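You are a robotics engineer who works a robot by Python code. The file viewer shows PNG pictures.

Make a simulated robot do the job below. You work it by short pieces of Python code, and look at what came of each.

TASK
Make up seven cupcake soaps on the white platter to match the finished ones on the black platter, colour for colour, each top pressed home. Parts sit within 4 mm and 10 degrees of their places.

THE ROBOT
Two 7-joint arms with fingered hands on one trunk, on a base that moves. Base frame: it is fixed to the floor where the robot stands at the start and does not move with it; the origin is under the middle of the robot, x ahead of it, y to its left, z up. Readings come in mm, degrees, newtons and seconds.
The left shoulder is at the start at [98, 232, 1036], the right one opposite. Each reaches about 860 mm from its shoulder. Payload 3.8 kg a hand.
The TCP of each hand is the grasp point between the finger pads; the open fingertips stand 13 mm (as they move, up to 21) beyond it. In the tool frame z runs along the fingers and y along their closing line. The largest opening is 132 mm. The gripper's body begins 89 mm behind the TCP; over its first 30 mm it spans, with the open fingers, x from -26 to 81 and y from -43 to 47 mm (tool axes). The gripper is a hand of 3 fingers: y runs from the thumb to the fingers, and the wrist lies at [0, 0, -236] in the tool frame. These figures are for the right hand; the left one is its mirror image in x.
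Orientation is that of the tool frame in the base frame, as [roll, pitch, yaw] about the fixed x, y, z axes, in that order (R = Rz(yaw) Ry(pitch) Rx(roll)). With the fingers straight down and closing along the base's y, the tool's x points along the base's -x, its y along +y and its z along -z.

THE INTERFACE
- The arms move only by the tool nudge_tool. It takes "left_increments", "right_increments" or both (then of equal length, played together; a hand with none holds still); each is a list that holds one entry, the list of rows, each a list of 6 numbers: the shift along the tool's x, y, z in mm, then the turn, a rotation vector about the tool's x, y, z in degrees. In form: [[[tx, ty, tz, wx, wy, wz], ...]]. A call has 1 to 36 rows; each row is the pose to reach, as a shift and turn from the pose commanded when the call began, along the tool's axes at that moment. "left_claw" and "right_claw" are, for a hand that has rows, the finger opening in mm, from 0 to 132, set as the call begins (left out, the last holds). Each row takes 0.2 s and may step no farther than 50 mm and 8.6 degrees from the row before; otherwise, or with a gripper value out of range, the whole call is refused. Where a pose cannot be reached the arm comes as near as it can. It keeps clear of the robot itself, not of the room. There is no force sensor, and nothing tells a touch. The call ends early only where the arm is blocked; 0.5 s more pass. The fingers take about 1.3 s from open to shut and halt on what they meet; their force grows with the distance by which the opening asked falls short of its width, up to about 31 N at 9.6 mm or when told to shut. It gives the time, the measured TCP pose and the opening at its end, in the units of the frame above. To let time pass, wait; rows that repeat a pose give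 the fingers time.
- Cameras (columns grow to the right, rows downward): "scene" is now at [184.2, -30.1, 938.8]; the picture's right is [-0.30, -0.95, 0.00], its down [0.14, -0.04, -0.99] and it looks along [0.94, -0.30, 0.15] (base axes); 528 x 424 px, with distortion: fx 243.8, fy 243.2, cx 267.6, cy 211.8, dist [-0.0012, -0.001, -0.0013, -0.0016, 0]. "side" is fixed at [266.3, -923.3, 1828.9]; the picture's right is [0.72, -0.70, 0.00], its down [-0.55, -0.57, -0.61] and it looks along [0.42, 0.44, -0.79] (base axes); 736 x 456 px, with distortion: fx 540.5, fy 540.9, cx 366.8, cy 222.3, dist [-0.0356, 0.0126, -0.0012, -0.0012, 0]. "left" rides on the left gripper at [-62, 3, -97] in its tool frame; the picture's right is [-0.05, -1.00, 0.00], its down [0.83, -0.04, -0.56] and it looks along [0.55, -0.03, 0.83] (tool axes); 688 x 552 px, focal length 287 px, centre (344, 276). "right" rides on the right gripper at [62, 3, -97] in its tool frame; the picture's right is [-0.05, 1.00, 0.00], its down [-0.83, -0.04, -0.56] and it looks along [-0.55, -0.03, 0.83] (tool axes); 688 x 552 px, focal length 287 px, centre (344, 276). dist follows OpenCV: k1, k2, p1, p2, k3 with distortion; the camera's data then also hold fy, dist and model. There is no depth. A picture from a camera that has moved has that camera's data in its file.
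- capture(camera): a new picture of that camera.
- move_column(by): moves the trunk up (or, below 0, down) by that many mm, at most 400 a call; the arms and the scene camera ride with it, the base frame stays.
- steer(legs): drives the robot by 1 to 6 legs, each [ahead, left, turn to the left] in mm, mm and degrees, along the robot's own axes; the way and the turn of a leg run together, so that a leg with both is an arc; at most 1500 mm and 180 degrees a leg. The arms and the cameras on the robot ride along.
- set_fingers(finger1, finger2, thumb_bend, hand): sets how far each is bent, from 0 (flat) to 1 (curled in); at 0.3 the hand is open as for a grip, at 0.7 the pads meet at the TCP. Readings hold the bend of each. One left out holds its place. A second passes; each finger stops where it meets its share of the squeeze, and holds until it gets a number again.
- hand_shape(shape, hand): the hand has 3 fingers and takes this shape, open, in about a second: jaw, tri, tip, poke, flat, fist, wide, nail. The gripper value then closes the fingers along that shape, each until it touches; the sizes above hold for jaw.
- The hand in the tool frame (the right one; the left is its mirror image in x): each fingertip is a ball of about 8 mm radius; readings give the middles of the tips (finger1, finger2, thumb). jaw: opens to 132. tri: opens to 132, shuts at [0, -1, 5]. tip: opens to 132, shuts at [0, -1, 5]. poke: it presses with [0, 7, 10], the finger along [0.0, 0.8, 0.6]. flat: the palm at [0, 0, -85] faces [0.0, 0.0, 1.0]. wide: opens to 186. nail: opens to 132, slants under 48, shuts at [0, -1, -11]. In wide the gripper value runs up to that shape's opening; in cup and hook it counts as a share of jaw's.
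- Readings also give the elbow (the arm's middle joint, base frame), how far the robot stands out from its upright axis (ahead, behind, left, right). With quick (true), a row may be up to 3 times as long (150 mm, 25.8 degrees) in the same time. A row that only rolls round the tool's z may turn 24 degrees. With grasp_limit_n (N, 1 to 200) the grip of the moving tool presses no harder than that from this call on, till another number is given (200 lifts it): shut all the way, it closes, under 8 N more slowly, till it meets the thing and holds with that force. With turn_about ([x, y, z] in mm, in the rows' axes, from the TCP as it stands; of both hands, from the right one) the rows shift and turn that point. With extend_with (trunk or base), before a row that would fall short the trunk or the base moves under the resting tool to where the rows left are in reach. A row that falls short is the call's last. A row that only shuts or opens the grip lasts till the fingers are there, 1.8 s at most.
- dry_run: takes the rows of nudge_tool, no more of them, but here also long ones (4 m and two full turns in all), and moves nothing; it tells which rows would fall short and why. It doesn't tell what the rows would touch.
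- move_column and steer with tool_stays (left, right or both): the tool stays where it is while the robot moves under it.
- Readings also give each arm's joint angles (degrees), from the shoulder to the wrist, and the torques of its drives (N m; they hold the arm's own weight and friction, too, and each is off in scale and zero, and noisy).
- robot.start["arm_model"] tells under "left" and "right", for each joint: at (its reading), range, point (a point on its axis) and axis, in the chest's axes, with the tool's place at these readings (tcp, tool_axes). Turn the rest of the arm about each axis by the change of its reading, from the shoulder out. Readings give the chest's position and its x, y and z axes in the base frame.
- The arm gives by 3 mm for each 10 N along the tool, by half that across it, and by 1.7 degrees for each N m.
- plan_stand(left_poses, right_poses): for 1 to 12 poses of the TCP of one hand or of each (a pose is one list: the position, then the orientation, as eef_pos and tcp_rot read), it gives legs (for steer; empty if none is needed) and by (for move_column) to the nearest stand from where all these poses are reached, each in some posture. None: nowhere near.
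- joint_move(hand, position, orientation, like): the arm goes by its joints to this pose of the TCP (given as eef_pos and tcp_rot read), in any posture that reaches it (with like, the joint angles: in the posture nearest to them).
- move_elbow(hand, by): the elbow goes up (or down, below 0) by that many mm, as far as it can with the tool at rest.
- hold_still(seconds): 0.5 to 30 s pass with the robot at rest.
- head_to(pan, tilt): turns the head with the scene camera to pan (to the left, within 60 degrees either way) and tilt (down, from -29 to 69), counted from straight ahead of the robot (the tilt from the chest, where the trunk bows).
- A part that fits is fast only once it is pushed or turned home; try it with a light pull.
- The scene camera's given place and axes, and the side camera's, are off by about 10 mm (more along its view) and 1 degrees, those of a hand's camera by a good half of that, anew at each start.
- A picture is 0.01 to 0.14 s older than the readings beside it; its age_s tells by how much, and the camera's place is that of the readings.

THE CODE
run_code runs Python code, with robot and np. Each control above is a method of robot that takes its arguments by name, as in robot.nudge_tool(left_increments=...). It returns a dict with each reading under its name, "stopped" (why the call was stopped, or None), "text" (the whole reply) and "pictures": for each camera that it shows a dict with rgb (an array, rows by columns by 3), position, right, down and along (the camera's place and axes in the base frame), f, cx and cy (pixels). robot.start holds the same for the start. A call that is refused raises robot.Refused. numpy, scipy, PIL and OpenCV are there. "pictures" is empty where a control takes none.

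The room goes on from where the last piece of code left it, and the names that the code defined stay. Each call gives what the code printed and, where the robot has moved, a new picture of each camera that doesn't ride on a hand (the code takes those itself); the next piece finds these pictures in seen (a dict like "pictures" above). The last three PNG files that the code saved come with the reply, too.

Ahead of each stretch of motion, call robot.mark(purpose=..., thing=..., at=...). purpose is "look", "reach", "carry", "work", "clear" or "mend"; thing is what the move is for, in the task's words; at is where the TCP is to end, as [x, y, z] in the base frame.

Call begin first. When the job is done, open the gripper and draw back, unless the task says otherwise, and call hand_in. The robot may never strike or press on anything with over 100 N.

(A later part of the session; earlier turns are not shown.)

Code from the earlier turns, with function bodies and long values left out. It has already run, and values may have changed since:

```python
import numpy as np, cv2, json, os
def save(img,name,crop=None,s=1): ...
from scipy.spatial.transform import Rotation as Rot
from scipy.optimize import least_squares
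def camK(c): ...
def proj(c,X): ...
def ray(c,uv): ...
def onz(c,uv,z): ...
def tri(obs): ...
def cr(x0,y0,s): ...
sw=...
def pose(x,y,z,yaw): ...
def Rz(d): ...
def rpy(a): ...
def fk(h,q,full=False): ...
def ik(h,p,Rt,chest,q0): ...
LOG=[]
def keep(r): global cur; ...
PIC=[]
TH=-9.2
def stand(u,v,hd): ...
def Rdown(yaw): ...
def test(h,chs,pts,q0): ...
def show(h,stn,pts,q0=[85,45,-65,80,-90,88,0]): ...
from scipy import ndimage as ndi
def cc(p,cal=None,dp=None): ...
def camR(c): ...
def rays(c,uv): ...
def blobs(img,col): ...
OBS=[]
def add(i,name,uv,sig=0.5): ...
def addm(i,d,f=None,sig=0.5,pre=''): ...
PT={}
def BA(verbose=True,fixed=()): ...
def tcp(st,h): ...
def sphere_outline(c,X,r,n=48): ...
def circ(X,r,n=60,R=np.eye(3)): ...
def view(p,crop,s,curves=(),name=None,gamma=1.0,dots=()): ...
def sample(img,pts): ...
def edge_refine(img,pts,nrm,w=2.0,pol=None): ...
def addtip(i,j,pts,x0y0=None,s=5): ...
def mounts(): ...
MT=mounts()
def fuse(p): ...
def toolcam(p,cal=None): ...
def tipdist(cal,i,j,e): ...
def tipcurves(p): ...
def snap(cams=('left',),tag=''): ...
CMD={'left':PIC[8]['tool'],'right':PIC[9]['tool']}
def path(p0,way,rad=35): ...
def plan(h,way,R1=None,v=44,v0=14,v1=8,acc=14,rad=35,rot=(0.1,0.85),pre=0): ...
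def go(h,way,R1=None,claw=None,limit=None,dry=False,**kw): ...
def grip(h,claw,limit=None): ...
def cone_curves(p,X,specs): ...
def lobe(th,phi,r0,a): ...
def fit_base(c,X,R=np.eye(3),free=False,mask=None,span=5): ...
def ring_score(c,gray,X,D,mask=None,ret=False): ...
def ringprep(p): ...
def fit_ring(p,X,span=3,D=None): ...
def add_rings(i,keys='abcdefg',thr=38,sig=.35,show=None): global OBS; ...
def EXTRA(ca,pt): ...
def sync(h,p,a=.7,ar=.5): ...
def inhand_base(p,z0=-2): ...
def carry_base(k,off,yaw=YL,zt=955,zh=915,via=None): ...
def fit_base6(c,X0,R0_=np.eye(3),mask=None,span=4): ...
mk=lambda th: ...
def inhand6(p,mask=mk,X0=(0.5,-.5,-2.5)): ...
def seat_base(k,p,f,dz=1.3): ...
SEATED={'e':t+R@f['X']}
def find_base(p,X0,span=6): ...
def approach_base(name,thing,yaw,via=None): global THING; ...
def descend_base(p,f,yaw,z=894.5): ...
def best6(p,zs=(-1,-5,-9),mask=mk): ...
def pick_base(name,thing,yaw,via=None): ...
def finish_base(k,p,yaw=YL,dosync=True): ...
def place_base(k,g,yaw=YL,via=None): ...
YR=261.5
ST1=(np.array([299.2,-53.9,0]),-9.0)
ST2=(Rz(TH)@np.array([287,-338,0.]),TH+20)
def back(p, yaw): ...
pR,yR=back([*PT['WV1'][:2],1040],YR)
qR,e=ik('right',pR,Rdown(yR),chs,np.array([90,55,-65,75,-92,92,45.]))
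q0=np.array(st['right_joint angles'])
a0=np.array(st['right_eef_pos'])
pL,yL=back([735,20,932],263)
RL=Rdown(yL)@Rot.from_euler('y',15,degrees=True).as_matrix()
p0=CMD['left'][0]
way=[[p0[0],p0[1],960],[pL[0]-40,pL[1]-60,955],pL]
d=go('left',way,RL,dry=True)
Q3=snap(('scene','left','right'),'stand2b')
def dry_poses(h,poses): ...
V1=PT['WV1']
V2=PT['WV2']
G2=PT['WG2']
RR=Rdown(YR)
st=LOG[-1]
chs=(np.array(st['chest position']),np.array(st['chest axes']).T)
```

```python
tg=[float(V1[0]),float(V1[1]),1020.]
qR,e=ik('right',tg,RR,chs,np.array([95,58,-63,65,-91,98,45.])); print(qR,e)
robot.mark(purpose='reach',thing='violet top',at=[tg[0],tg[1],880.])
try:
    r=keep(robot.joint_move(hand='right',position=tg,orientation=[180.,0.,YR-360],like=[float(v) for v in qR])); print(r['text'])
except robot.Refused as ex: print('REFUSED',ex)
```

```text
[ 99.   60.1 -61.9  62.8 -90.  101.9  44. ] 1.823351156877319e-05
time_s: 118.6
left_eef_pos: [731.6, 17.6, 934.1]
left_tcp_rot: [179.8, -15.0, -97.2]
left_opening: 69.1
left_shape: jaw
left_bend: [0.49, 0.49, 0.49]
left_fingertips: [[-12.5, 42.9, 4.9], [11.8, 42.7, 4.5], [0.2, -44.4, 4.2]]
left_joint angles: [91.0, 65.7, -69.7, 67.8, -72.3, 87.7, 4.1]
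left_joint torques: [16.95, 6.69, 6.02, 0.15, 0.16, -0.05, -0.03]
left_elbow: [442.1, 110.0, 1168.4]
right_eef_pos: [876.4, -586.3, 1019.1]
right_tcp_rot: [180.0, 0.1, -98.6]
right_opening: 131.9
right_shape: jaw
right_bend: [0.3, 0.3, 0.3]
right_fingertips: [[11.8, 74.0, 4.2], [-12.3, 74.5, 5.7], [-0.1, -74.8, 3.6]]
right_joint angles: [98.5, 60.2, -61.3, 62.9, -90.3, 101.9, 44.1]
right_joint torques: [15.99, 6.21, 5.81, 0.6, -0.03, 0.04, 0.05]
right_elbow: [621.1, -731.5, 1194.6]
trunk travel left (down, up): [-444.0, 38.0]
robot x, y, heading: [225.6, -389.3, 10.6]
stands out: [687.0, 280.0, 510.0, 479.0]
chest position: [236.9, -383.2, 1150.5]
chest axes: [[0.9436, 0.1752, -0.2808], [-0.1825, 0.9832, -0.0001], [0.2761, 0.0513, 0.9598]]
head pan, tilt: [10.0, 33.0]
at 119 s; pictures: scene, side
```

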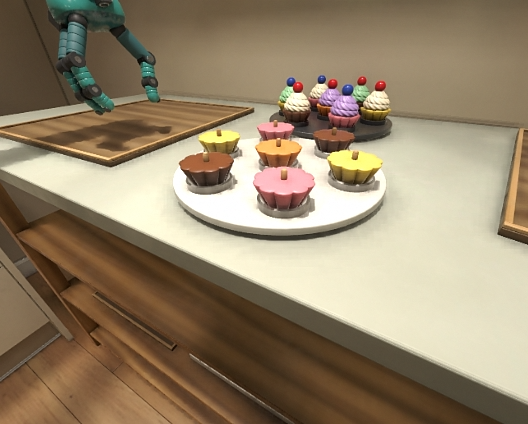

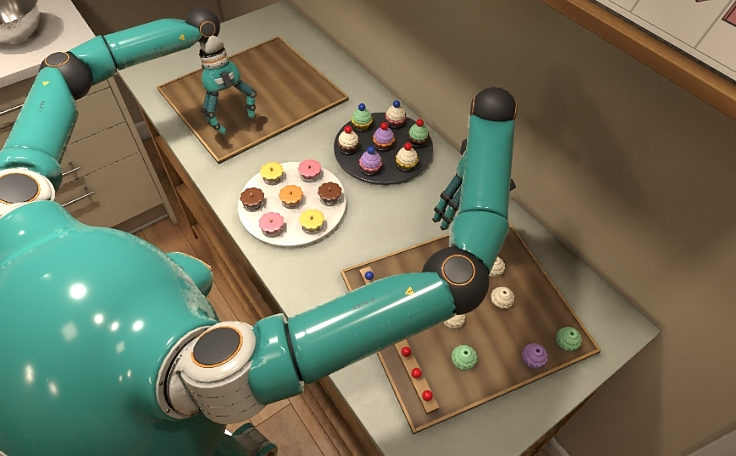

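```python
Q4=snap(('right','scene','left','side'),'aboveV1'); CMD['right']=Q4['right']['tool']
print([(p['id'],p['cam'],p['tag']) for p in PIC if p['tag'] in('bases_done','stand2','stand2b','aboveV1')])
p=Q4['right']; c=cc(p)
view(p,(0,0,688,552),1.7,[proj(c,[PT[n] for n in PT if n[0] in 'WEK'])],'a.png')
q=proj(c,PT['WV1'])[0]; view(p,(q[0]-50,q[1]-60,q[0]+50,q[1]+40),8,[q],'b.png')
for k,v in Q4.items(): print(k,'R',[tuple(map(float,b)) for b in blobs(v['rgb'],'r')],'B',[tuple(map(float,b)) for b in blobs(v['rgb'],'b')])
```

```text
[(60, 'scene', 'bases_done'), (61, 'right', 'bases_done'), (62, 'left', 'bases_done'), (63, 'left', 'stand2'), (64, 'right', 'stand2'), (65, 'scene', 'stand2b'), (66, 'left', 'stand2b'), (67, 'right', 'stand2b'), (68, 'right', 'aboveV1'), (69, 'scene', 'aboveV1'), (70, 'left', 'aboveV1'), (71, 'side', 'aboveV1')]
right R [(634.3, 169.3, 531.0), (315.6, 415.6, 184.0), (261.7, 437.0, 139.0), (325.3, 451.0, 122.0), (383.0, 464.8, 124.0)] B [(677.4, 105.5, 420.0), (596.7, 222.5, 350.0), (381.7, 432.0, 151.0), (277.2, 468.8, 109.0), (333.4, 480.1, 101.0)]
scene R [(361.7, 80.2, 48.0), (332.2, 83.5, 61.0), (379.9, 85.3, 71.0), (297.8, 86.6, 71.0)] B [(321.1, 78.8, 38.0), (290.3, 80.9, 43.0), (347.2, 89.5, 87.0)]
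left R [(511.0, 406.3, 9.0), (330.4, 452.9, 48.0), (310.3, 468.1, 107.0)] B [(677.6, 418.7, 355.0), (511.3, 452.0, 229.0), (337.5, 447.9, 47.0), (322.2, 459.3, 64.0)]
side R [(419.5, 122.3, 30.0), (383.6, 125.7, 42.0), (347.7, 128.8, 42.0), (407.8, 146.0, 43.0), (405.8, 350.9, 66.0), (416.1, 372.6, 75.0), (426.9, 395.0, 77.0)] B [(396.0, 103.3, 32.0), (361.5, 106.5, 32.0), (370.4, 149.4, 48.0), (368.9, 274.9, 43.0)]
at 119 s; pictures: a.png, b.png
```

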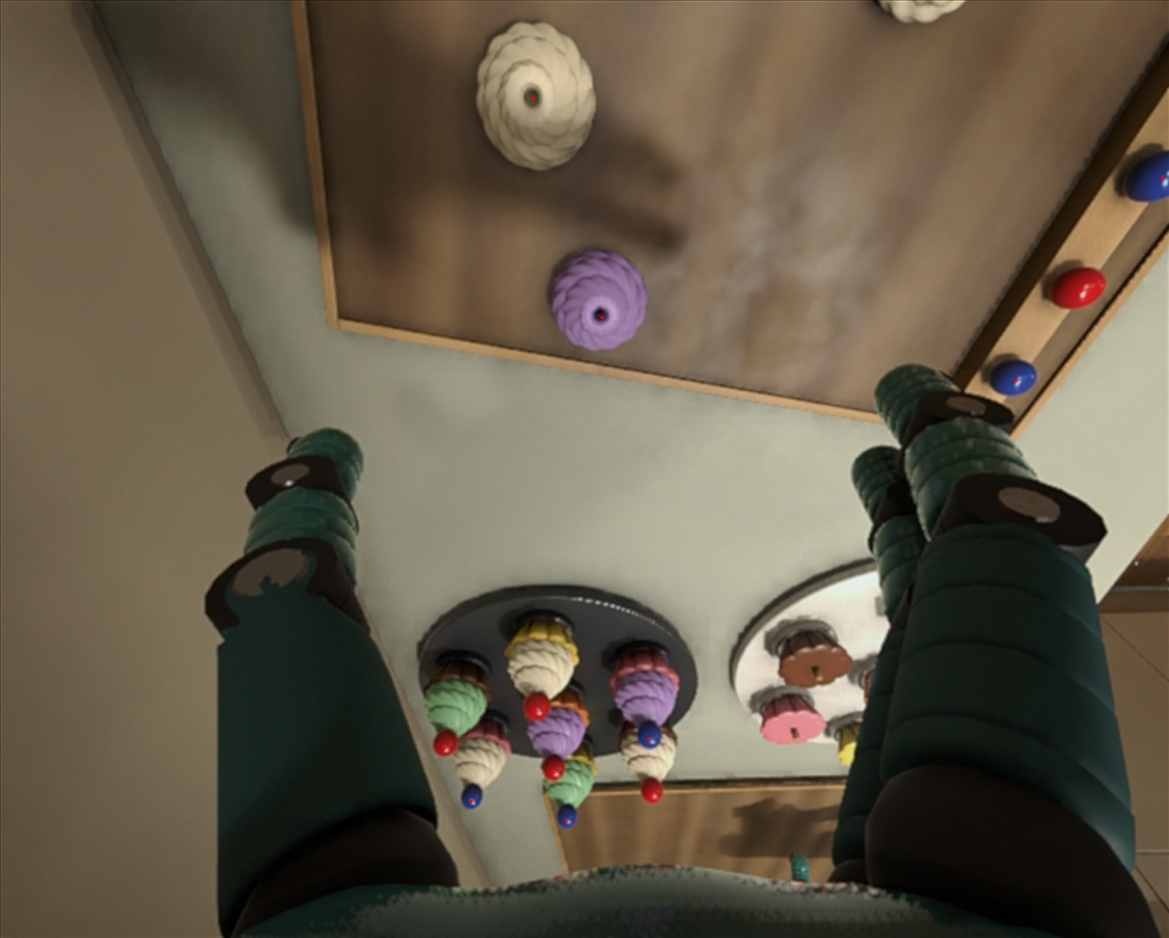

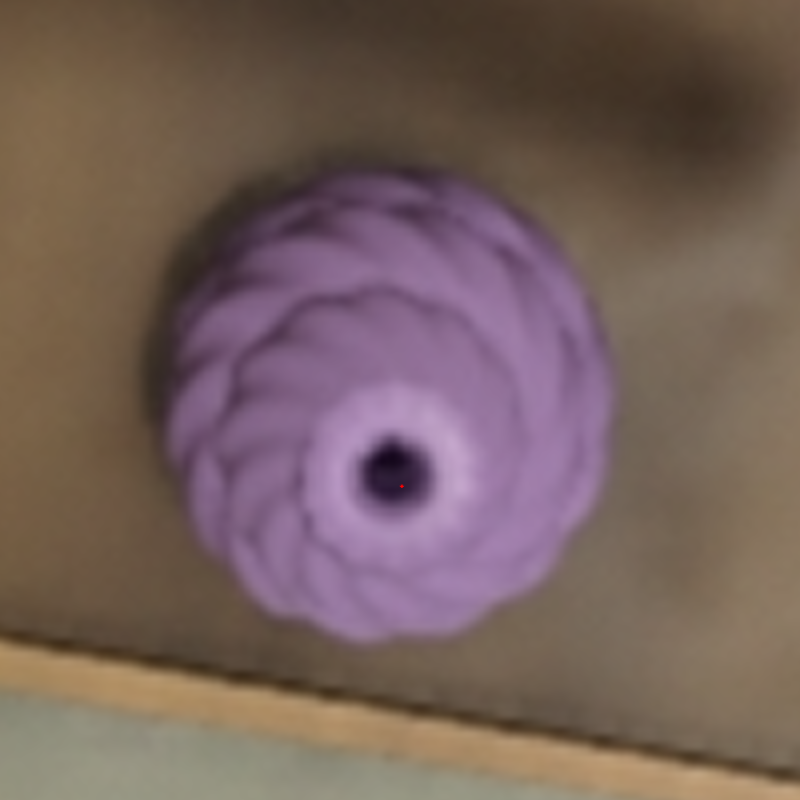

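```python
BCOL={'E1':'b','E2':'r','E3':'b','E4':'b','E5':'r','E6':'r','E7':'r','Ka':'b','Kb':'b','Kc':'r','Kd':'r','Ke':'r','Kf':'b','Kg':'r'}
def colscore(img,col):
    f=img.astype(float); s=f.sum(2)+40
    return (f[...,0]-f[...,1])/s if col=='r' else (f[...,2]-f[...,0]*.7-f[...,1]*.3)/s
def fit_sphere(c,X,col,r=9.,w=3.,mask=None,fixr=False):
    X=np.array(X,float); sc=colscore(c['rgb'],col)[...,None]*255; L=np.linalg.norm(X-c['position']); rr=r
    for it in range(3):
        o=sphere_outline(c,X,rr,48); n=np.roll(o,-1,0)-np.roll(o,1,0); n=np.c_[n[:,1],-n[:,0]]; n/=np.linalg.norm(n,axis=1)[:,None]; n*=np.sign(((o-o.mean(0))*n).sum(1))[:,None]
        e,s_=edge_refine(sc,o,n,w if it==0 else 1.5,pol=-1); ok=(s_>0.35*np.percentile(s_,80))&(s_>3)&(e[:,0]>1)&(e[:,0]<sc.shape[1]-2)&(e[:,1]>1)&(e[:,1]<sc.shape[0]-2)
        if mask is not None: ok&=mask(n)
        if ok.sum()<10: return None
        d=rays(c,e[ok]); u=(X-c['position'])/L; a=np.cross(u,[0.3,.5,.8]); a/=np.linalg.norm(a); b=np.cross(u,a); px=L/c['f']
        def f(x): return np.r_[np.linalg.norm(np.cross(d,X+x[0]*a+x[1]*b-c['position']),axis=1)-x[2],(x[2]-r)*(10 if fixr else 0.01)]
        s=least_squares(f,[0,0,rr],loss='cauchy',f_scale=.3*px); X=X+s.x[0]*a+s.x[1]*b; rr=s.x[2]
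    return dict(X=X,r=rr,n=int((np.abs(s.fun[:-1])<.5*px).sum()),uv=e[ok],q=proj(c,X)[0])
def fit_circle(c,X,r0,R=np.eye(3),w=1.5,pol=1,gray=None,n=40):
    X=np.array(X,float); gray=c['rgb'].astype(float).mean(2) if gray is None else gray; th=np.linspace(0,2*np.pi,n,endpoint=False); U=np.c_[np.cos(th),np.sin(th),0*th]@R.T; r=r0
    for it in range(3):
        rr=np.arange(max(.3,r-w),r+w+.01,.05); uv=proj(c,(X+rr[None,:,None]*U[:,None,:]).reshape(-1,3)).reshape(n,len(rr),2)
        g=pol*ndi.gaussian_filter1d(sample(gray,uv),5,axis=1,order=1,mode='nearest'); k=g.argmax(1); m=g.max(1); ok=(k>1)&(k<len(rr)-2)&(m>.25*np.median(m))
        if ok.sum()<8: return None
        e=(rr[k][:,None]*np.c_[np.cos(th),np.sin(th)])[ok]
        s=least_squares(lambda x:np.linalg.norm(e-x[:2],axis=1)-x[2],[0,0,r],loss='cauchy',f_scale=.2); uv=proj(c,X+np.c_[e,0*e[:,0]]@R.T); X=X+R@np.r_[s.x[:2],0]; r=s.x[2]
    return dict(X=X,r=r,n=int((np.abs(s.fun)<.35).sum()),uv=uv,q=proj(c,X)[0])
def dark_spot(c,X,rad=5.,sig=2.):
    q=proj(c,X)[0]; k=c['f']/np.linalg.norm(X-c['position']); g=c['rgb'].astype(float).mean(2)
    d=ndi.gaussian_filter(g,max(.6,sig*k))-ndi.gaussian_filter(g,max(1.5,2.2*sig*k)); t=np.arange(-rad*k,rad*k+.01,.1 if k<.8 else .25); G=np.stack(np.meshgrid(q[0]+t,q[1]+t),-1)
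    v=ndi.map_coordinates(d,[G[...,1],G[...,0]],order=3); i=np.unravel_index(v.argmin(),v.shape); return G[i],-v.min()
def inside(c,X,m=8):
    q=proj(c,X)[0]; return (X-c['position'])@c['along']>30 and m<q[0]<c['rgb'].shape[1]-m and m<q[1]<c['rgb'].shape[0]-m
def setobs(i,n,q,sig):
    global OBS
    OBS=[b for b in OBS if not(b[0]==i and b[1]==n)]; add(i,n,q,sig)
def add_berries(i,names=None):
    c=cc(PIC[i]); o=[]
    for n in names or BCOL:
        if not inside(c,PT[n]): continue
        f=fit_sphere(c,PT[n],BCOL[n])
        if f and f['n']>=30 and 8.2<f['r']<10.6 and np.linalg.norm(f['q']-proj(c,PT[n])[0])<4: setobs(i,n,f['q'],.3); o.append((n,round(float(f['r']),1),f['n']))
    print(i,PIC[i]['cam'],o)
def add_holes(i,names):
    c=cc(PIC[i]); o=[]
    for n in names:
        X=PT['W'+n]; q,v=dark_spot(c,X,3.); setobs(i,'W'+n,q,.4); o.append((n,np.round(q-proj(c,X)[0],1).tolist(),round(v)))
    print(i,o)
for i in (0,3,5,9,10,6,60,64,68,69,70): add_berries(i)
add_holes(0,sw); add_holes(9,sw); add_holes(64,sw); add_holes(68,['V1','C1'])
for k in 'abcdefg': PT['S'+k]=np.r_[(SEATED[k][:2]+PT['R'+k][:2])/2,899.2]
def add_seated(i,keys,thr=80,sig=.35):
    c=cc(PIC[i]); o=[]
    for k in keys:
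        if not inside(c,PT['S'+k]): continue
        f=fit_base(c,PT['S'+k],free=True,span=3); o.append((k,f['n'],np.round(f['X']-PT['S'+k],1)[:2].tolist(),round(float(f['r0']+f['a']),1)))
        if f['n']>=thr: setobs(i,'S'+k,proj(c,f['X'])[0],sig)
    print(i,PIC[i]['cam'],o)
for p in PIC:
    if p['tag'].startswith('rel_'): add_seated(p['id'],p['tag'][-1])
for i in (60,61,64,68,69,70,71): add_seated(i,'abcdefg',70)
```

```text
0 side [('E2', 8.6, 48), ('E4', 8.2, 48), ('E5', 8.8, 48), ('E6', 8.8, 48), ('E7', 8.8, 48), ('Kc', 9.2, 45), ('Kd', 8.4, 48), ('Ke', 9.1, 39), ('Kf', 9.0, 48), ('Kg', 9.5, 43)]
3 right [('E2', 8.4, 48), ('E5', 8.4, 38), ('Kf', 8.3, 48)]
5 right [('E2', 8.4, 48), ('Kf', 8.3, 48)]
9 right [('E2', 8.3, 48), ('E5', 8.3, 48), ('E7', 8.2, 48), ('Ke', 8.9, 35)]
10 scene [('E1', 8.2, 48), ('Ka', 8.2, 48), ('Kc', 8.5, 48), ('Kd', 8.3, 48), ('Ke', 8.6, 48), ('Kf', 8.5, 43), ('Kg', 8.6, 48)]
6 scene [('E2', 8.6, 48), ('E5', 8.6, 48), ('E6', 8.8, 47), ('Kc', 8.3, 39), ('Kd', 8.3, 41), ('Kg', 8.4, 48)]
60 scene [('E1', 8.4, 44), ('Ka', 8.3, 48), ('Kc', 8.5, 48), ('Kd', 8.4, 48), ('Ke', 8.5, 48), ('Kf', 8.5, 43), ('Kg', 8.6, 48)]
64 right [('E4', 8.3, 48), ('E5', 8.4, 48), ('E6', 8.3, 48), ('E7', 8.2, 48)]
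68 right [('E1', 8.4, 46), ('E2', 8.7, 48), ('Ka', 8.3, 48), ('Kc', 8.3, 48), ('Kd', 8.2, 48), ('Ke', 8.5, 46), ('Kg', 8.4, 48)]
69 scene [('Kc', 8.5, 48), ('Kd', 8.3, 48), ('Ke', 8.6, 48), ('Kf', 8.4, 48), ('Kg', 8.6, 43)]
70 left [('E2', 8.8, 34), ('Kf', 8.8, 48)]
0 [('V1', [0.0, 0.1], 48), ('C1', [0.1, 0.1], 64), ('C2', [-0.2, 0.1], 69), ('C3', [0.1, 0.1], 72), ('G1', [0.1, 0.0], 67), ('V2', [-0.0, -0.1], 56), ('G2', [0.0, 0.1], 54)]
9 [('V1', [-0.0, 0.1], 27), ('C1', [0.0, 0.1], 31), ('C2', [0.1, -0.2], 24), ('C3', [0.2, -0.1], 46), ('G1', [0.2, -0.1], 33), ('V2', [0.3, 0.0], 25), ('G2', [-0.1, -0.1], 24)]
64 [('V1', [-0.1, 0.0], 29), ('C1', [-0.0, -0.0], 35), ('C2', [-0.1, -0.1], 45), ('C3', [-0.1, -0.1], 58), ('G1', [-0.3, 0.2], 35), ('V2', [0.0, 0.2], 38), ('G2', [-0.5, -0.1], 34)]
68 [('V1', [-0.9, -1.7], 57), ('C1', [-0.5, -1.3], 54)]
23 left [('e', 120, [-0.2, -0.0], 28.1)]
29 left [('d', 113, [0.3, 0.0], 27.9)]
35 left [('c', 118, [-0.1, -0.1], 27.9)]
41 left [('f', 117, [0.5, -0.0], 27.9)]
47 left [('b', 114, [0.0, 0.3], 28.0)]
53 left [('g', 116, [0.2, -0.7], 28.1)]
59 left [('a', 116, [0.2, 0.0], 27.8)]
60 scene [('a', 83, [0.2, 0.2], 28.3), ('b', 100, [1.0, -0.4], 28.6), ('c', 92, [0.4, -0.3], 28.3), ('d', 84, [1.5, -0.2], 28.0), ('e', 59, [0.1, -0.3], 27.8), ('f', 98, [0.1, -0.2], 28.2), ('g', 101, [-0.0, 0.6], 27.7)]
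61 right [('a', 108, [-0.9, 0.6], 27.8), ('b', 37, [-1.6, -1.0], 27.4), ('c', 103, [-1.3, 0.4], 27.6), ('d', 72, [-1.1, 0.5], 27.4), ('e', 102, [-1.0, -0.1], 27.4), ('f', 101, [-1.4, 0.2], 27.9), ('g', 94, [-1.3, 1.0], 27.4)]
64 right [('b', 83, [-0.1, 0.2], 28.2), ('c', 102, [-0.8, 0.6], 27.5), ('d', 58, [-1.4, -0.5], 27.1), ('e', 100, [-0.4, 0.4], 27.5), ('f', 94, [-0.7, 1.0], 27.8)]
68 right [('a', 59, [0.6, -3.0], 27.2), ('b', 102, [0.5, -3.9], 27.9), ('c', 62, [0.1, -2.9], 28.8), ('d', 98, [0.4, -3.3], 27.3), ('e', 55, [-2.2, -3.2], 28.2), ('f', 60, [1.1, 1.3], 27.7), ('g', 60, [1.3, 3.1], 27.9)]
69 scene [('a', 84, [0.5, 0.8], 28.5), ('b', 76, [2.0, 0.1], 28.6), ('c', 85, [0.1, 1.2], 28.4), ('d', 90, [2.0, 1.0], 28.5), ('e', 75, [0.7, 0.2], 28.4), ('f', 99, [0.1, 0.6], 28.1), ('g', 84, [0.1, 0.9], 27.8)]
70 left [('a', 87, [-0.5, 1.9], 27.9), ('b', 83, [-0.9, 2.1], 28.0), ('c', 74, [-1.0, 2.2], 27.9), ('d', 87, [-1.2, 3.3], 27.6), ('e', 69, [-0.4, 2.0], 27.8), ('f', 84, [-0.6, 2.4], 27.6), ('g', 80, [-0.4, 2.2], 27.8)]
71 side [('a', 100, [-0.0, 0.3], 27.6), ('b', 92, [0.1, -0.3], 27.7), ('c', 93, [-0.6, 0.2], 27.6), ('d', 93, [-0.2, 0.6], 27.4), ('e', 92, [-0.1, -0.1], 27.7), ('f', 99, [-0.4, 0.3], 27.7), ('g', 93, [-0.1, 0.8], 27.3)]
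at 119 s; pictures: none, as the robot has not moved
```

```python
def add_berries(i,names=None):
    c=cc(PIC[i]); o=[]
    for n in names or BCOL:
        if not inside(c,PT[n]): continue
        f=fit_sphere(c,PT[n],BCOL[n],8.4)
        if f and f['n']>=40 and 7.4<f['r']<9.6 and np.linalg.norm(f['q']-proj(c,PT[n])[0])<4: setobs(i,n,f['q'],.3); o.append(n)
    print(i,PIC[i]['cam'],o)
for i in (0,3,5,9,10,6,60,64,68,69,70): add_berries(i)
OBS=[(i,n,q,(0.8 if n[0]=='S' and i in(60,68,69,70) else s_)) for i,n,q,s_ in OBS if not(i==70 and n[0]=='E')]
SP,SR=0.5,0.08
sd=BA()
for n in sorted(PT):
    if n[0] in 'RSWEK' and n in sd: print(n,PT[n],sd[n])
```

```text
0 side ['E1', 'E2', 'E3', 'E4', 'E5', 'E6', 'E7', 'Ka', 'Kb', 'Kc', 'Kd', 'Kf', 'Kg']
3 right ['E1', 'E2', 'E3', 'E4', 'Ka', 'Kb', 'Kc', 'Kd', 'Ke', 'Kf', 'Kg']
5 right ['E1', 'E2', 'E3', 'E4', 'E5', 'E6', 'Ka', 'Kc', 'Ke', 'Kf', 'Kg']
9 right ['E1', 'E2', 'E3', 'E4', 'E5', 'E6', 'E7', 'Kd']
10 scene ['E1', 'Ka', 'Kb', 'Kc', 'Kd', 'Ke', 'Kf', 'Kg']
6 scene ['E1', 'E2', 'E3', 'E4', 'E5', 'E6', 'Ka', 'Kb', 'Kd', 'Ke', 'Kf', 'Kg']
60 scene ['E1', 'Ka', 'Kb', 'Kc', 'Kd', 'Ke', 'Kf', 'Kg']
64 right ['E1', 'E2', 'E3', 'E4', 'E5', 'E6', 'E7']
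68 right ['E1', 'E2', 'Ka', 'Kb', 'Kc', 'Kd', 'Ke', 'Kf', 'Kg']
69 scene ['Ka', 'Kb', 'Kc', 'Kd', 'Ke', 'Kf', 'Kg']
70 left ['E1', 'Kf']
left [-5.45  2.12  1.31  0.72 -0.   -0.27] +- [0.45 0.42 0.59 0.1  0.08 0.07]
right [-5.59  1.6  -9.17 -0.04 -0.24 -0.37] +- [0.52 0.41 0.7  0.07 0.06 0.06]
scene [-4.36  6.09  9.02 -0.61 -0.18  0.26] +- [0.74 0.73 0.69 0.09 0.1  0.08]
side [-1.1  -2.37 -7.45 -0.2   0.13 -0.22] +- [2.06 2.2  1.65 0.11 0.1  0.07]
0 side rms 0.21 worst Z2 0.6 dp [-0.  0. -0. -0. -0. -0.]
1 scene rms 0.29 worst Z1 0.6 dp [ 0.14 -0.01 -0.28 -0.02 -0.02  0.02]
3 right rms 0.18 worst Z2 0.4 dp [-0.02 -0.34  0.27  0.08  0.03  0.01]
5 right rms 0.16 worst Kb 0.3 dp [0.08 0.01 0.39 0.05 0.01 0.03]
6 scene rms 0.20 worst E4 0.4 dp [ 0.04 -0.06  0.35  0.04 -0.03 -0.04]
8 left rms 0.29 worst Z2 0.6 dp [ 0.11  0.06 -0.05 -0.    0.03  0.04]
9 right rms 0.25 worst Z2 0.8 dp [ 0.01  0.24 -0.2   0.   -0.01 -0.03]
10 scene rms 0.14 worst Rb 0.3 dp [-0.17  0.2   0.12  0.02  0.03  0.02]
12 left rms 0.11 worst Rg 0.1 dp [ 0.76 -0.27  0.19  0.01  0.04  0.  ]
15 left rms 0.13 worst TY2b 0.2 dp [ 0.14  0.08  0.61  0.02 -0.05 -0.02]
16 left rms 0.16 worst TY2b 0.2 dp [-0.69 -0.3   0.02  0.01 -0.03 -0.  ]
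18 left rms 0.07 worst Rc 0.1 dp [-0.44  0.13 -0.19 -0.   -0.02 -0.02]
19 scene rms 0.19 worst Rb 0.4 dp [-0.02  0.21 -0.05  0.   -0.04  0.01]
23 left rms 0.05 worst Se 0.1 dp [ 0.29 -0.04 -0.01  0.    0.01 -0.  ]
29 left rms 0.02 worst Sd 0.0 dp [-0.12  0.04  0.01 -0.   -0.01 -0.  ]
35 left rms 0.02 worst Sc 0.0 dp [-0.06  0.08  0.01 -0.   -0.    0.  ]
41 left rms 0.09 worst Sf 0.1 dp [-0.24  0.4   0.02 -0.02 -0.01  0.  ]
47 left rms 0.09 worst Sb 0.1 dp [ 0.55  0.02 -0.02 -0.    0.02 -0.  ]
53 left rms 0.13 worst Sg 0.1 dp [-0.86 -0.07  0.03  0.   -0.03 -0.  ]
59 left rms 0.00 worst Sa 0.0 dp [-0.01  0.02  0.   -0.   -0.    0.  ]
60 scene rms 0.19 worst Sf 0.4 dp [ 0.04 -0.1   0.1  -0.01  0.03 -0.02]
61 right rms 0.17 worst Sg 0.3 dp [ 0.01  0.14  0.22 -0.05 -0.04  0.01]
64 right rms 0.17 worst E3 0.3 dp [-0.27 -0.06  0.15 -0.01 -0.01 -0.01]
68 right rms 0.18 worst Sb 0.4 dp [-0.04  0.47 -1.21 -0.11  0.   -0.01]
69 scene rms 0.22 worst Sb 0.6 dp [-0.12 -0.13 -0.17 -0.06  0.02  0.02]
70 left rms 0.11 worst Sg 0.2 dp [ 0.14  0.03 -0.17 -0.02  0.03 -0.02]
71 side rms 0.12 worst Sg 0.1 dp [ 0. -0.  0.  0.  0.  0.]
E1 [ 675.8 -511.2  890.3] [0.5 0.5 0.6]
E2 [ 659.3 -553.   890.2] [0.5 0.5 0.6]
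E3 [ 642.4 -595.1  890.3] [0.5 0.5 0.6]
E4 [ 625.7 -636.7  890.3] [0.6 0.5 0.6]
E5 [ 608.9 -678.4  890.2] [0.6 0.6 0.6]
E6 [ 592.3 -720.1  890.2] [0.6 0.6 0.6]
E7 [ 575.7 -762.   890.2] [0.7 0.7 0.6]
Ka [ 984.6 -167.2  937.6] [0.7 0.6 0.6]
Kb [1056.2 -218.8  937.6] [0.8 0.6 0.6]
Kc [ 975.8 -254.7  937.4] [0.6 0.6 0.6]
Kd [1047.1 -306.4  937.5] [0.7 0.6 0.6]
Ke [ 967.  -342.2  937.6] [0.6 0.5 0.6]
Kf [ 895.5 -290.7  937.5] [0.5 0.5 0.6]
Kg [ 904.6 -203.1  937.5] [0.6 0.5 0.6]
Ra [ 708.4 -149.3  880.3] [0.4 0.4 0.5]
Rb [ 777.4 -204.4  880.3] [0.4 0.4 0.6]
Rc [ 695.5 -236.5  880.3] [0.4 0.4 0.6]
Rd [ 764.3 -291.4  880.3] [0.5 0.4 0.6]
Re [ 682.3 -323.5  880.3] [0.5 0.4 0.6]
Rf [ 613.5 -268.6  880.3] [0.4 0.4 0.5]
Rg [ 626.6 -181.5  880.3] [0.4 0.4 0.5]
Sa [ 708.6 -149.3  898.6] [0.5 0.5 0.6]
Sb [ 778.  -204.2  898.6] [0.5 0.5 0.6]
Sc [ 695.2 -236.6  898.6] [0.5 0.5 0.6]
Sd [ 764.6 -291.3  898.6] [0.5 0.5 0.6]
Se [ 682.7 -323.6  898.6] [0.5 0.5 0.6]
Sf [ 613.9 -268.6  898.6] [0.4 0.5 0.6]
Sg [ 627.1 -181.7  898.6] [0.5 0.5 0.6]
WC1 [ 887.2 -670.7  896.4] [0.6 0.6 0.9]
WC2 [ 839.7 -731.   896.4] [0.9 0.8 0.9]
WC3 [ 734.9 -688.6  896.4] [0.7 0.7 0.9]
WG1 [ 684.8 -758.8  896.4] [0.7 0.7 0.9]
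WG2 [ 860.  -876.5  896.4] [1.  0.9 0.9]
WV1 [ 876.9 -586.   896.4] [0.6 0.6 0.9]
WV2 [ 784.1 -850.3  896.4] [0.9 0.8 0.9]
at 119 s; pictures: none, as the robot has not moved
```

```python
c=cc(PIC[68]); a,B=MT['right']
def truetool(p):
    c=cc(p); tc=toolcam(p); R=c['R'].T@tc['R']; return c['position']-R@tc['position'],R
CMD['right']=truetool(PIC[68]); print(CMD['right'][0])
X=PT['WV1']
robot.mark(purpose='reach',thing='violet top',at=[float(X[0]),float(X[1]),881.])
r=go('right',[[X[0],X[1],925]],RR,claw=68,v0=14,v1=10,acc=9)
print(r['right_fingertips'])
p=snap(('right',),'hoverV1')['right']; c=cc(p)
q,v=dark_spot(c,X,6); f=fit_circle(c,onz(c,q,X[2]),3.4); print(onz(c,q,X[2]),v,f['X'],f['r'],f['n'])
view(p,(250,130,460,340),5,[f['uv'],proj(c,circ(f['X'],8)),proj(c,circ(f['X']-[0,0,24],24.5))]+tipcurves(p),'a.png',gamma=.8)
```

```text
[ 876.  -586.2 1020.4]
right 6 rows t 120.3 pos [ 876.1 -585.4  923.2] err [-0.8  0.6 -1.8] rot err [-0.24 -0.27 -0.1 ] open 62.3
[[11.6, 37.8, 4.9], [-10.8, 36.9, 5.4], [-0.4, -42.1, 4.6]]
[ 878.2 -584.2  896.4] 39.77017860036145 [ 878.3 -584.6  896.4] 2.929962403078713 40
at 120 s; pictures: scene, side, a.png
```

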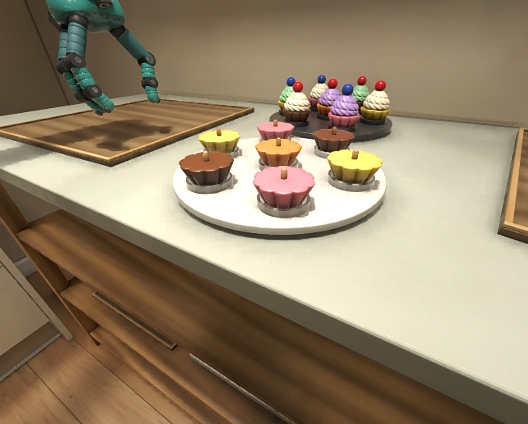

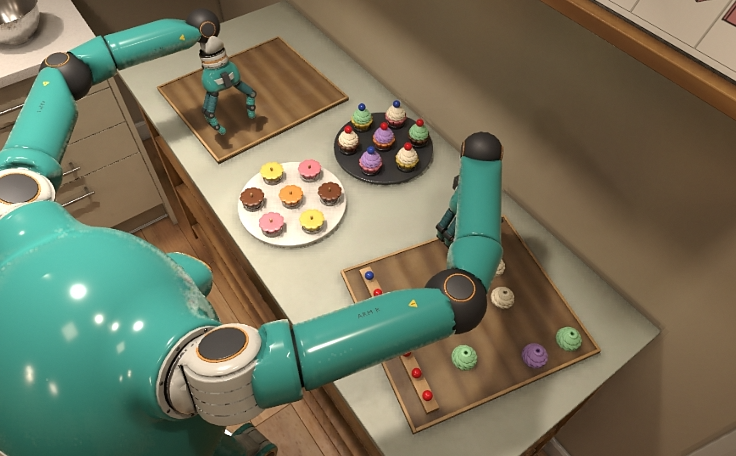

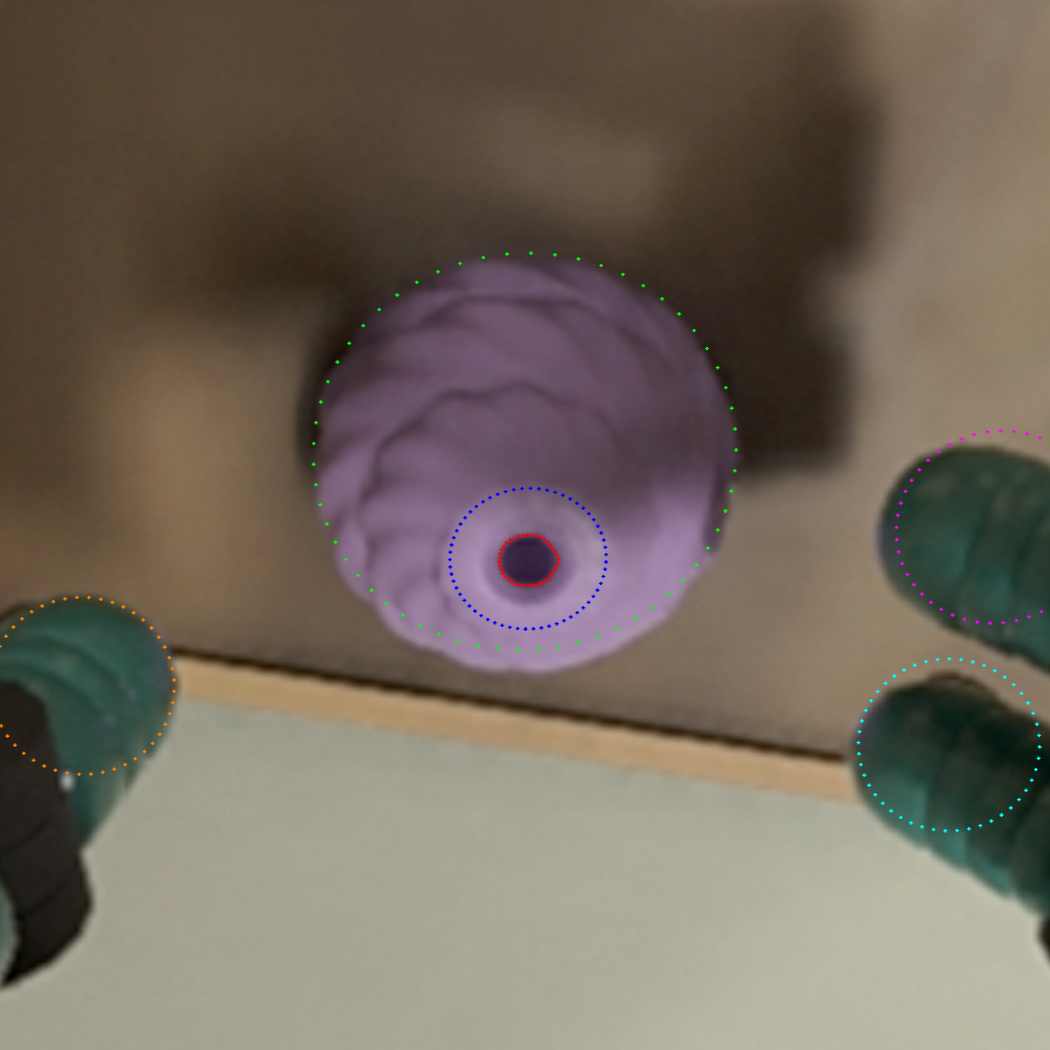

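```python
Xh=f['X']; sync('right',p,.8)
r=go('right',[[Xh[0],Xh[1],908],[Xh[0],Xh[1],881]],RR,rad=10,v0=10,acc=6,v1=6)
p=snap(('right',),'atV1')['right']; c=toolcam(p); zt=p['tool'][0][2]-896.4
q,v=dark_spot(c,np.array([0,0,zt]),6); d=ray(c,q); X0=c['position']+d*(zt-c['position'][2])/d[2]
f=fit_circle(c,X0,3.); print(f['X'],f['r'],f['n'],r['right_fingertips'],r['right_joint torques'])
view(p,(240,180,470,400),4.5,[f['uv'],proj(c,circ(f['X'],8)),proj(c,circ(f['X']+[0,0,24],24.5))]+tipcurves(p),'a.png',gamma=.7)
```

```text
right 4 rows t 121.5 pos [ 878.5 -586.7  883.4] err [ 0.2 -2.1  2.4] rot err [-0.27  0.24 -0.  ] open 67.6
[ -1.4   2.6 -13.7] 3.4034740355974384 26 [[11.9, 42.2, 4.7], [-11.9, 41.8, 6.3], [0.6, -42.5, 5.0]] [15.76, 7.29, 5.44, 0.46, -0.06, 0.15, -0.1]
at 122 s; pictures: scene, side, a.png
```

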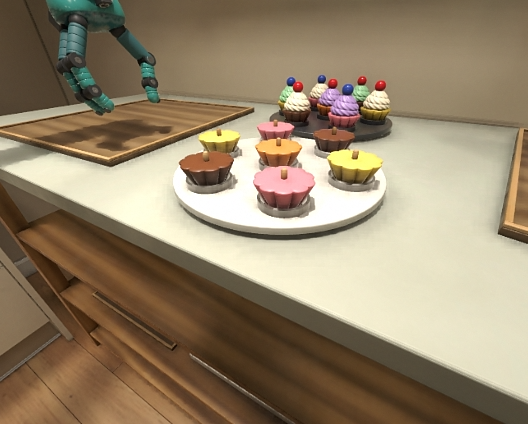

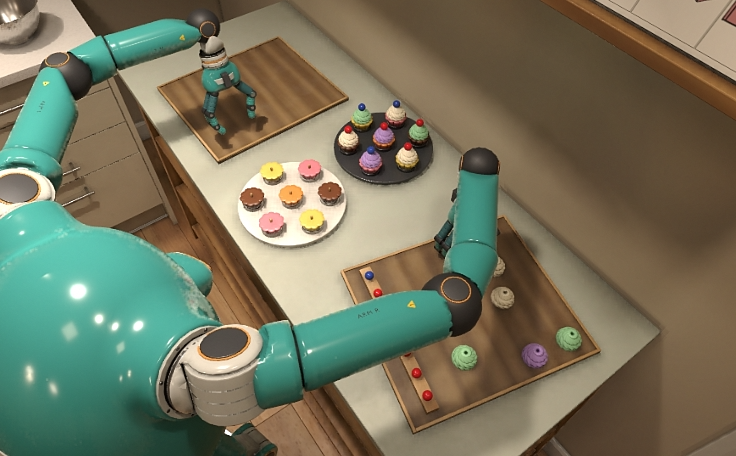

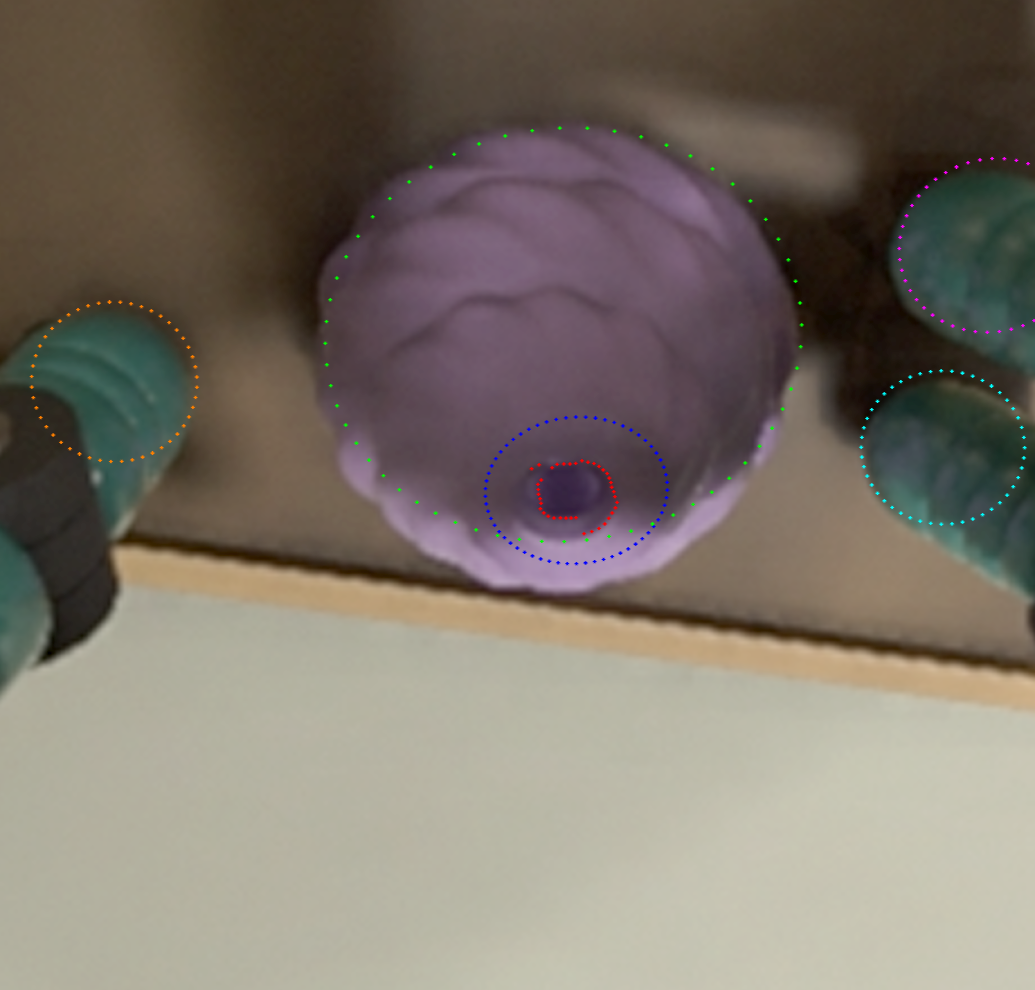

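```python
p_at=p; c0=CMD['right'][0]
r=go('right',[c0+RR@np.array([-0.8,1.8,2.5])],RR,claw=0,limit=7,v0=3,v1=3)
print(r['right_fingertips'],r['right_joint torques'])
Qg=snap(('right','left'),'gripV1'); p=Qg['right']; c=toolcam(p); print(p['tool'][0])
view(p,(240,180,470,400),4.5,[proj(c,circ([0,0,-16],8)),proj(c,circ([0,0,8],24.5))]+tipcurves(p),'a.png',gamma=.7)
def shift(pa,pb,box):
    x0,y0,x1,y1=box; A=cv2.cvtColor(pa['rgb'],cv2.COLOR_RGB2GRAY)[y0:y1,x0:x1].astype(np.float32); B_=cv2.cvtColor(pb['rgb'],cv2.COLOR_RGB2GRAY)[y0:y1,x0:x1].astype(np.float32)
    W=np.eye(2,3,dtype=np.float32); cv2.findTransformECC(A,B_,W,cv2.MOTION_TRANSLATION,(3,100,1e-6),None,3); return W[:,2]
for i in (66,70,Qg['left']['id']): print(i,np.array2string(shift(PIC[63],PIC[i],(230,310,440,430)),precision=2),np.array2string(shift(PIC[63],PIC[i],(140,20,330,210)),precision=2),PIC[i]['tool'][0])
```

```text
right 2 rows t 122.4 pos [ 877.  -583.1  882.9] err [0.3 0.4 4.4] rot err [-0.27  0.24 -0.1 ] open 52.7
[[12.4, 33.7, 4.8], [-12.0, 35.5, 5.1], [0.2, -34.9, 3.9]] [14.23, 5.76, 4.44, 0.66, -0.12, -0.14, 0.0]
[ 877.1 -583.8  882.5]
66 [ 0.18 -0.21] [ 0.25 -0.26] [732.   16.4 934.5]
70 [-0.04 -0.96] [ 0.25 -1.17] [731.3  16.3 933.6]
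75 [ 0.45 -0.14] [ 0.83 -0.52] [732.1  16.3 933.3]
at 122 s; pictures: scene, side, a.png
```

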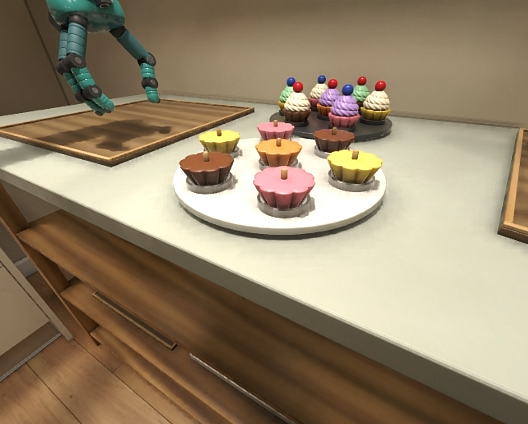

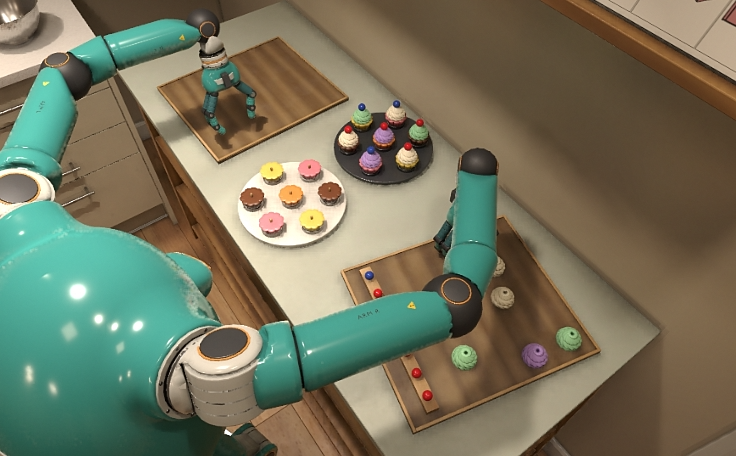

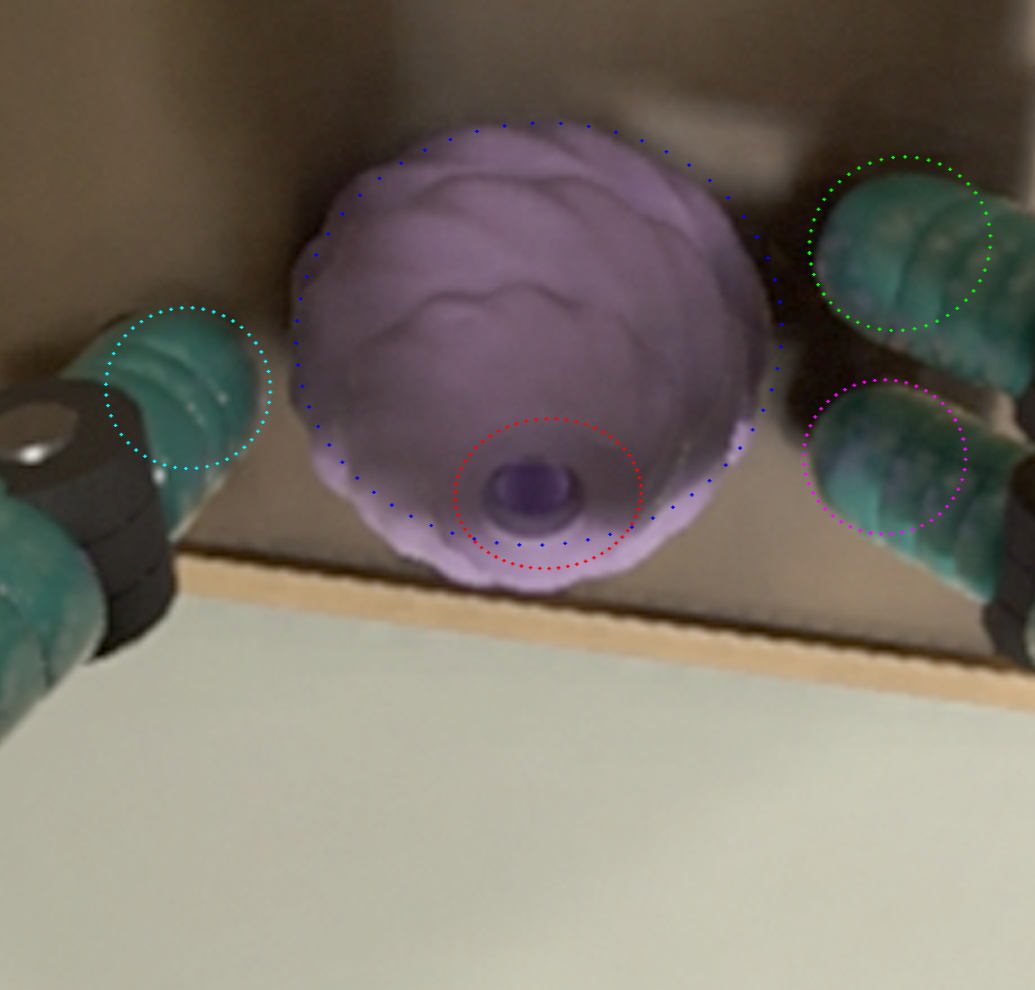

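```python
p=snap(('right',),'gripV1b')['right']; c=toolcam(p); print(p['_raw'][0]-PIC[74]['_raw'][0])
view(p,(240,180,470,400),4.5,[proj(c,circ([0,0,-16],8)),proj(c,circ([0,0,8],24.5))]+tipcurves(p),'a.png',gamma=.7)
```

```text
[0. 0. 0.]
at 122 s; pictures: a.png
```

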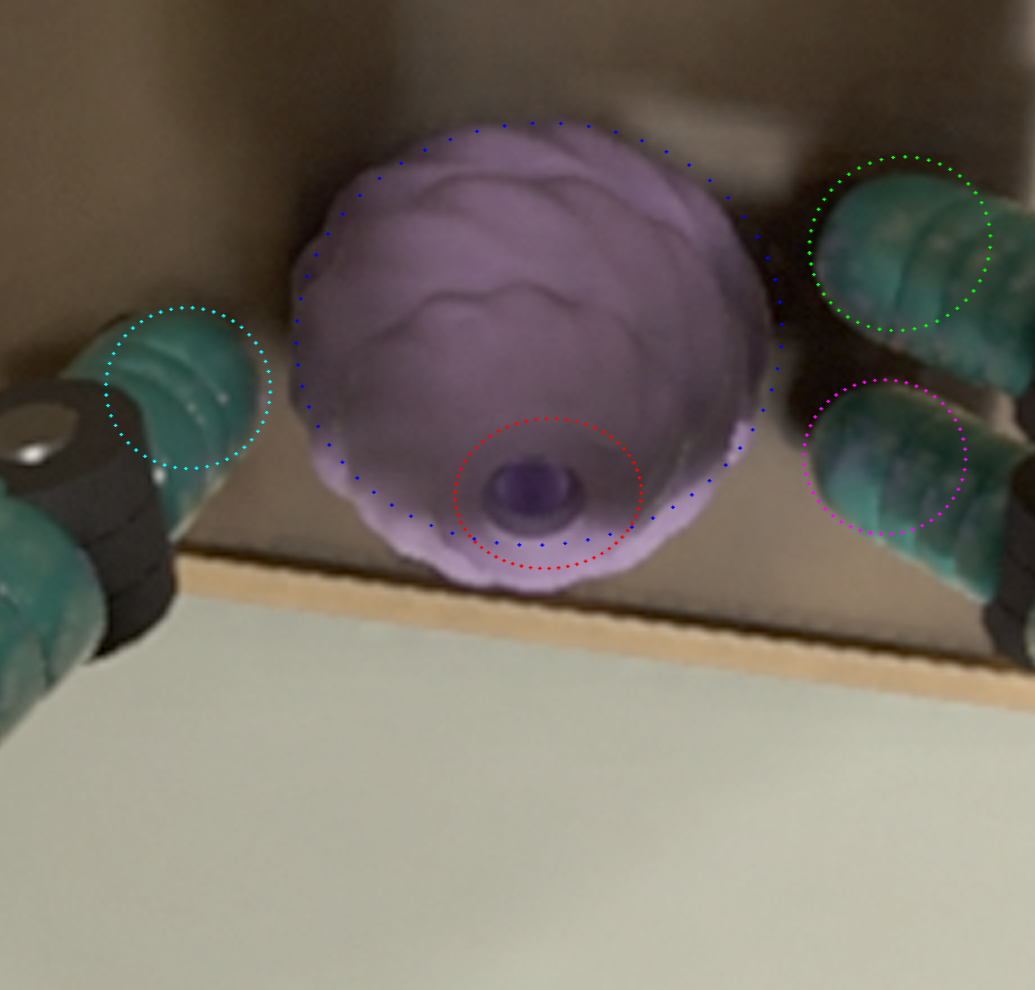

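```python
c0=CMD['right'][0]
r=go('right',[c0+RR@np.array([0,-0.7,-3.0])],RR,claw=0,limit=9,v0=1.5,v1=1,acc=0.3)
print(r['right_fingertips'],r['right_joint torques'])
p=snap(('right',),'gripV1c')['right']; c=toolcam(p); print(p['tool'][0])
view(p,(240,180,470,400),4.5,[proj(c,circ([0,0,-16],8)),proj(c,circ([0,0,8],24.5))]+tipcurves(p),'a.png',gamma=.7)
```

```text
right 3 rows t 123.5 pos [ 877.5 -583.   883.3] err [0.1 0.6 1.8] rot err [-0.27  0.24 -0.1 ] open 39.8
[[11.6, 28.0, 4.5], [-11.8, 28.4, 5.8], [0.1, -27.8, 4.2]] [16.88, 6.57, 6.0, 0.26, -0.1, -0.04, -0.1]
[ 877.6 -583.6  882.8]
at 123 s; pictures: scene, side, a.png
```

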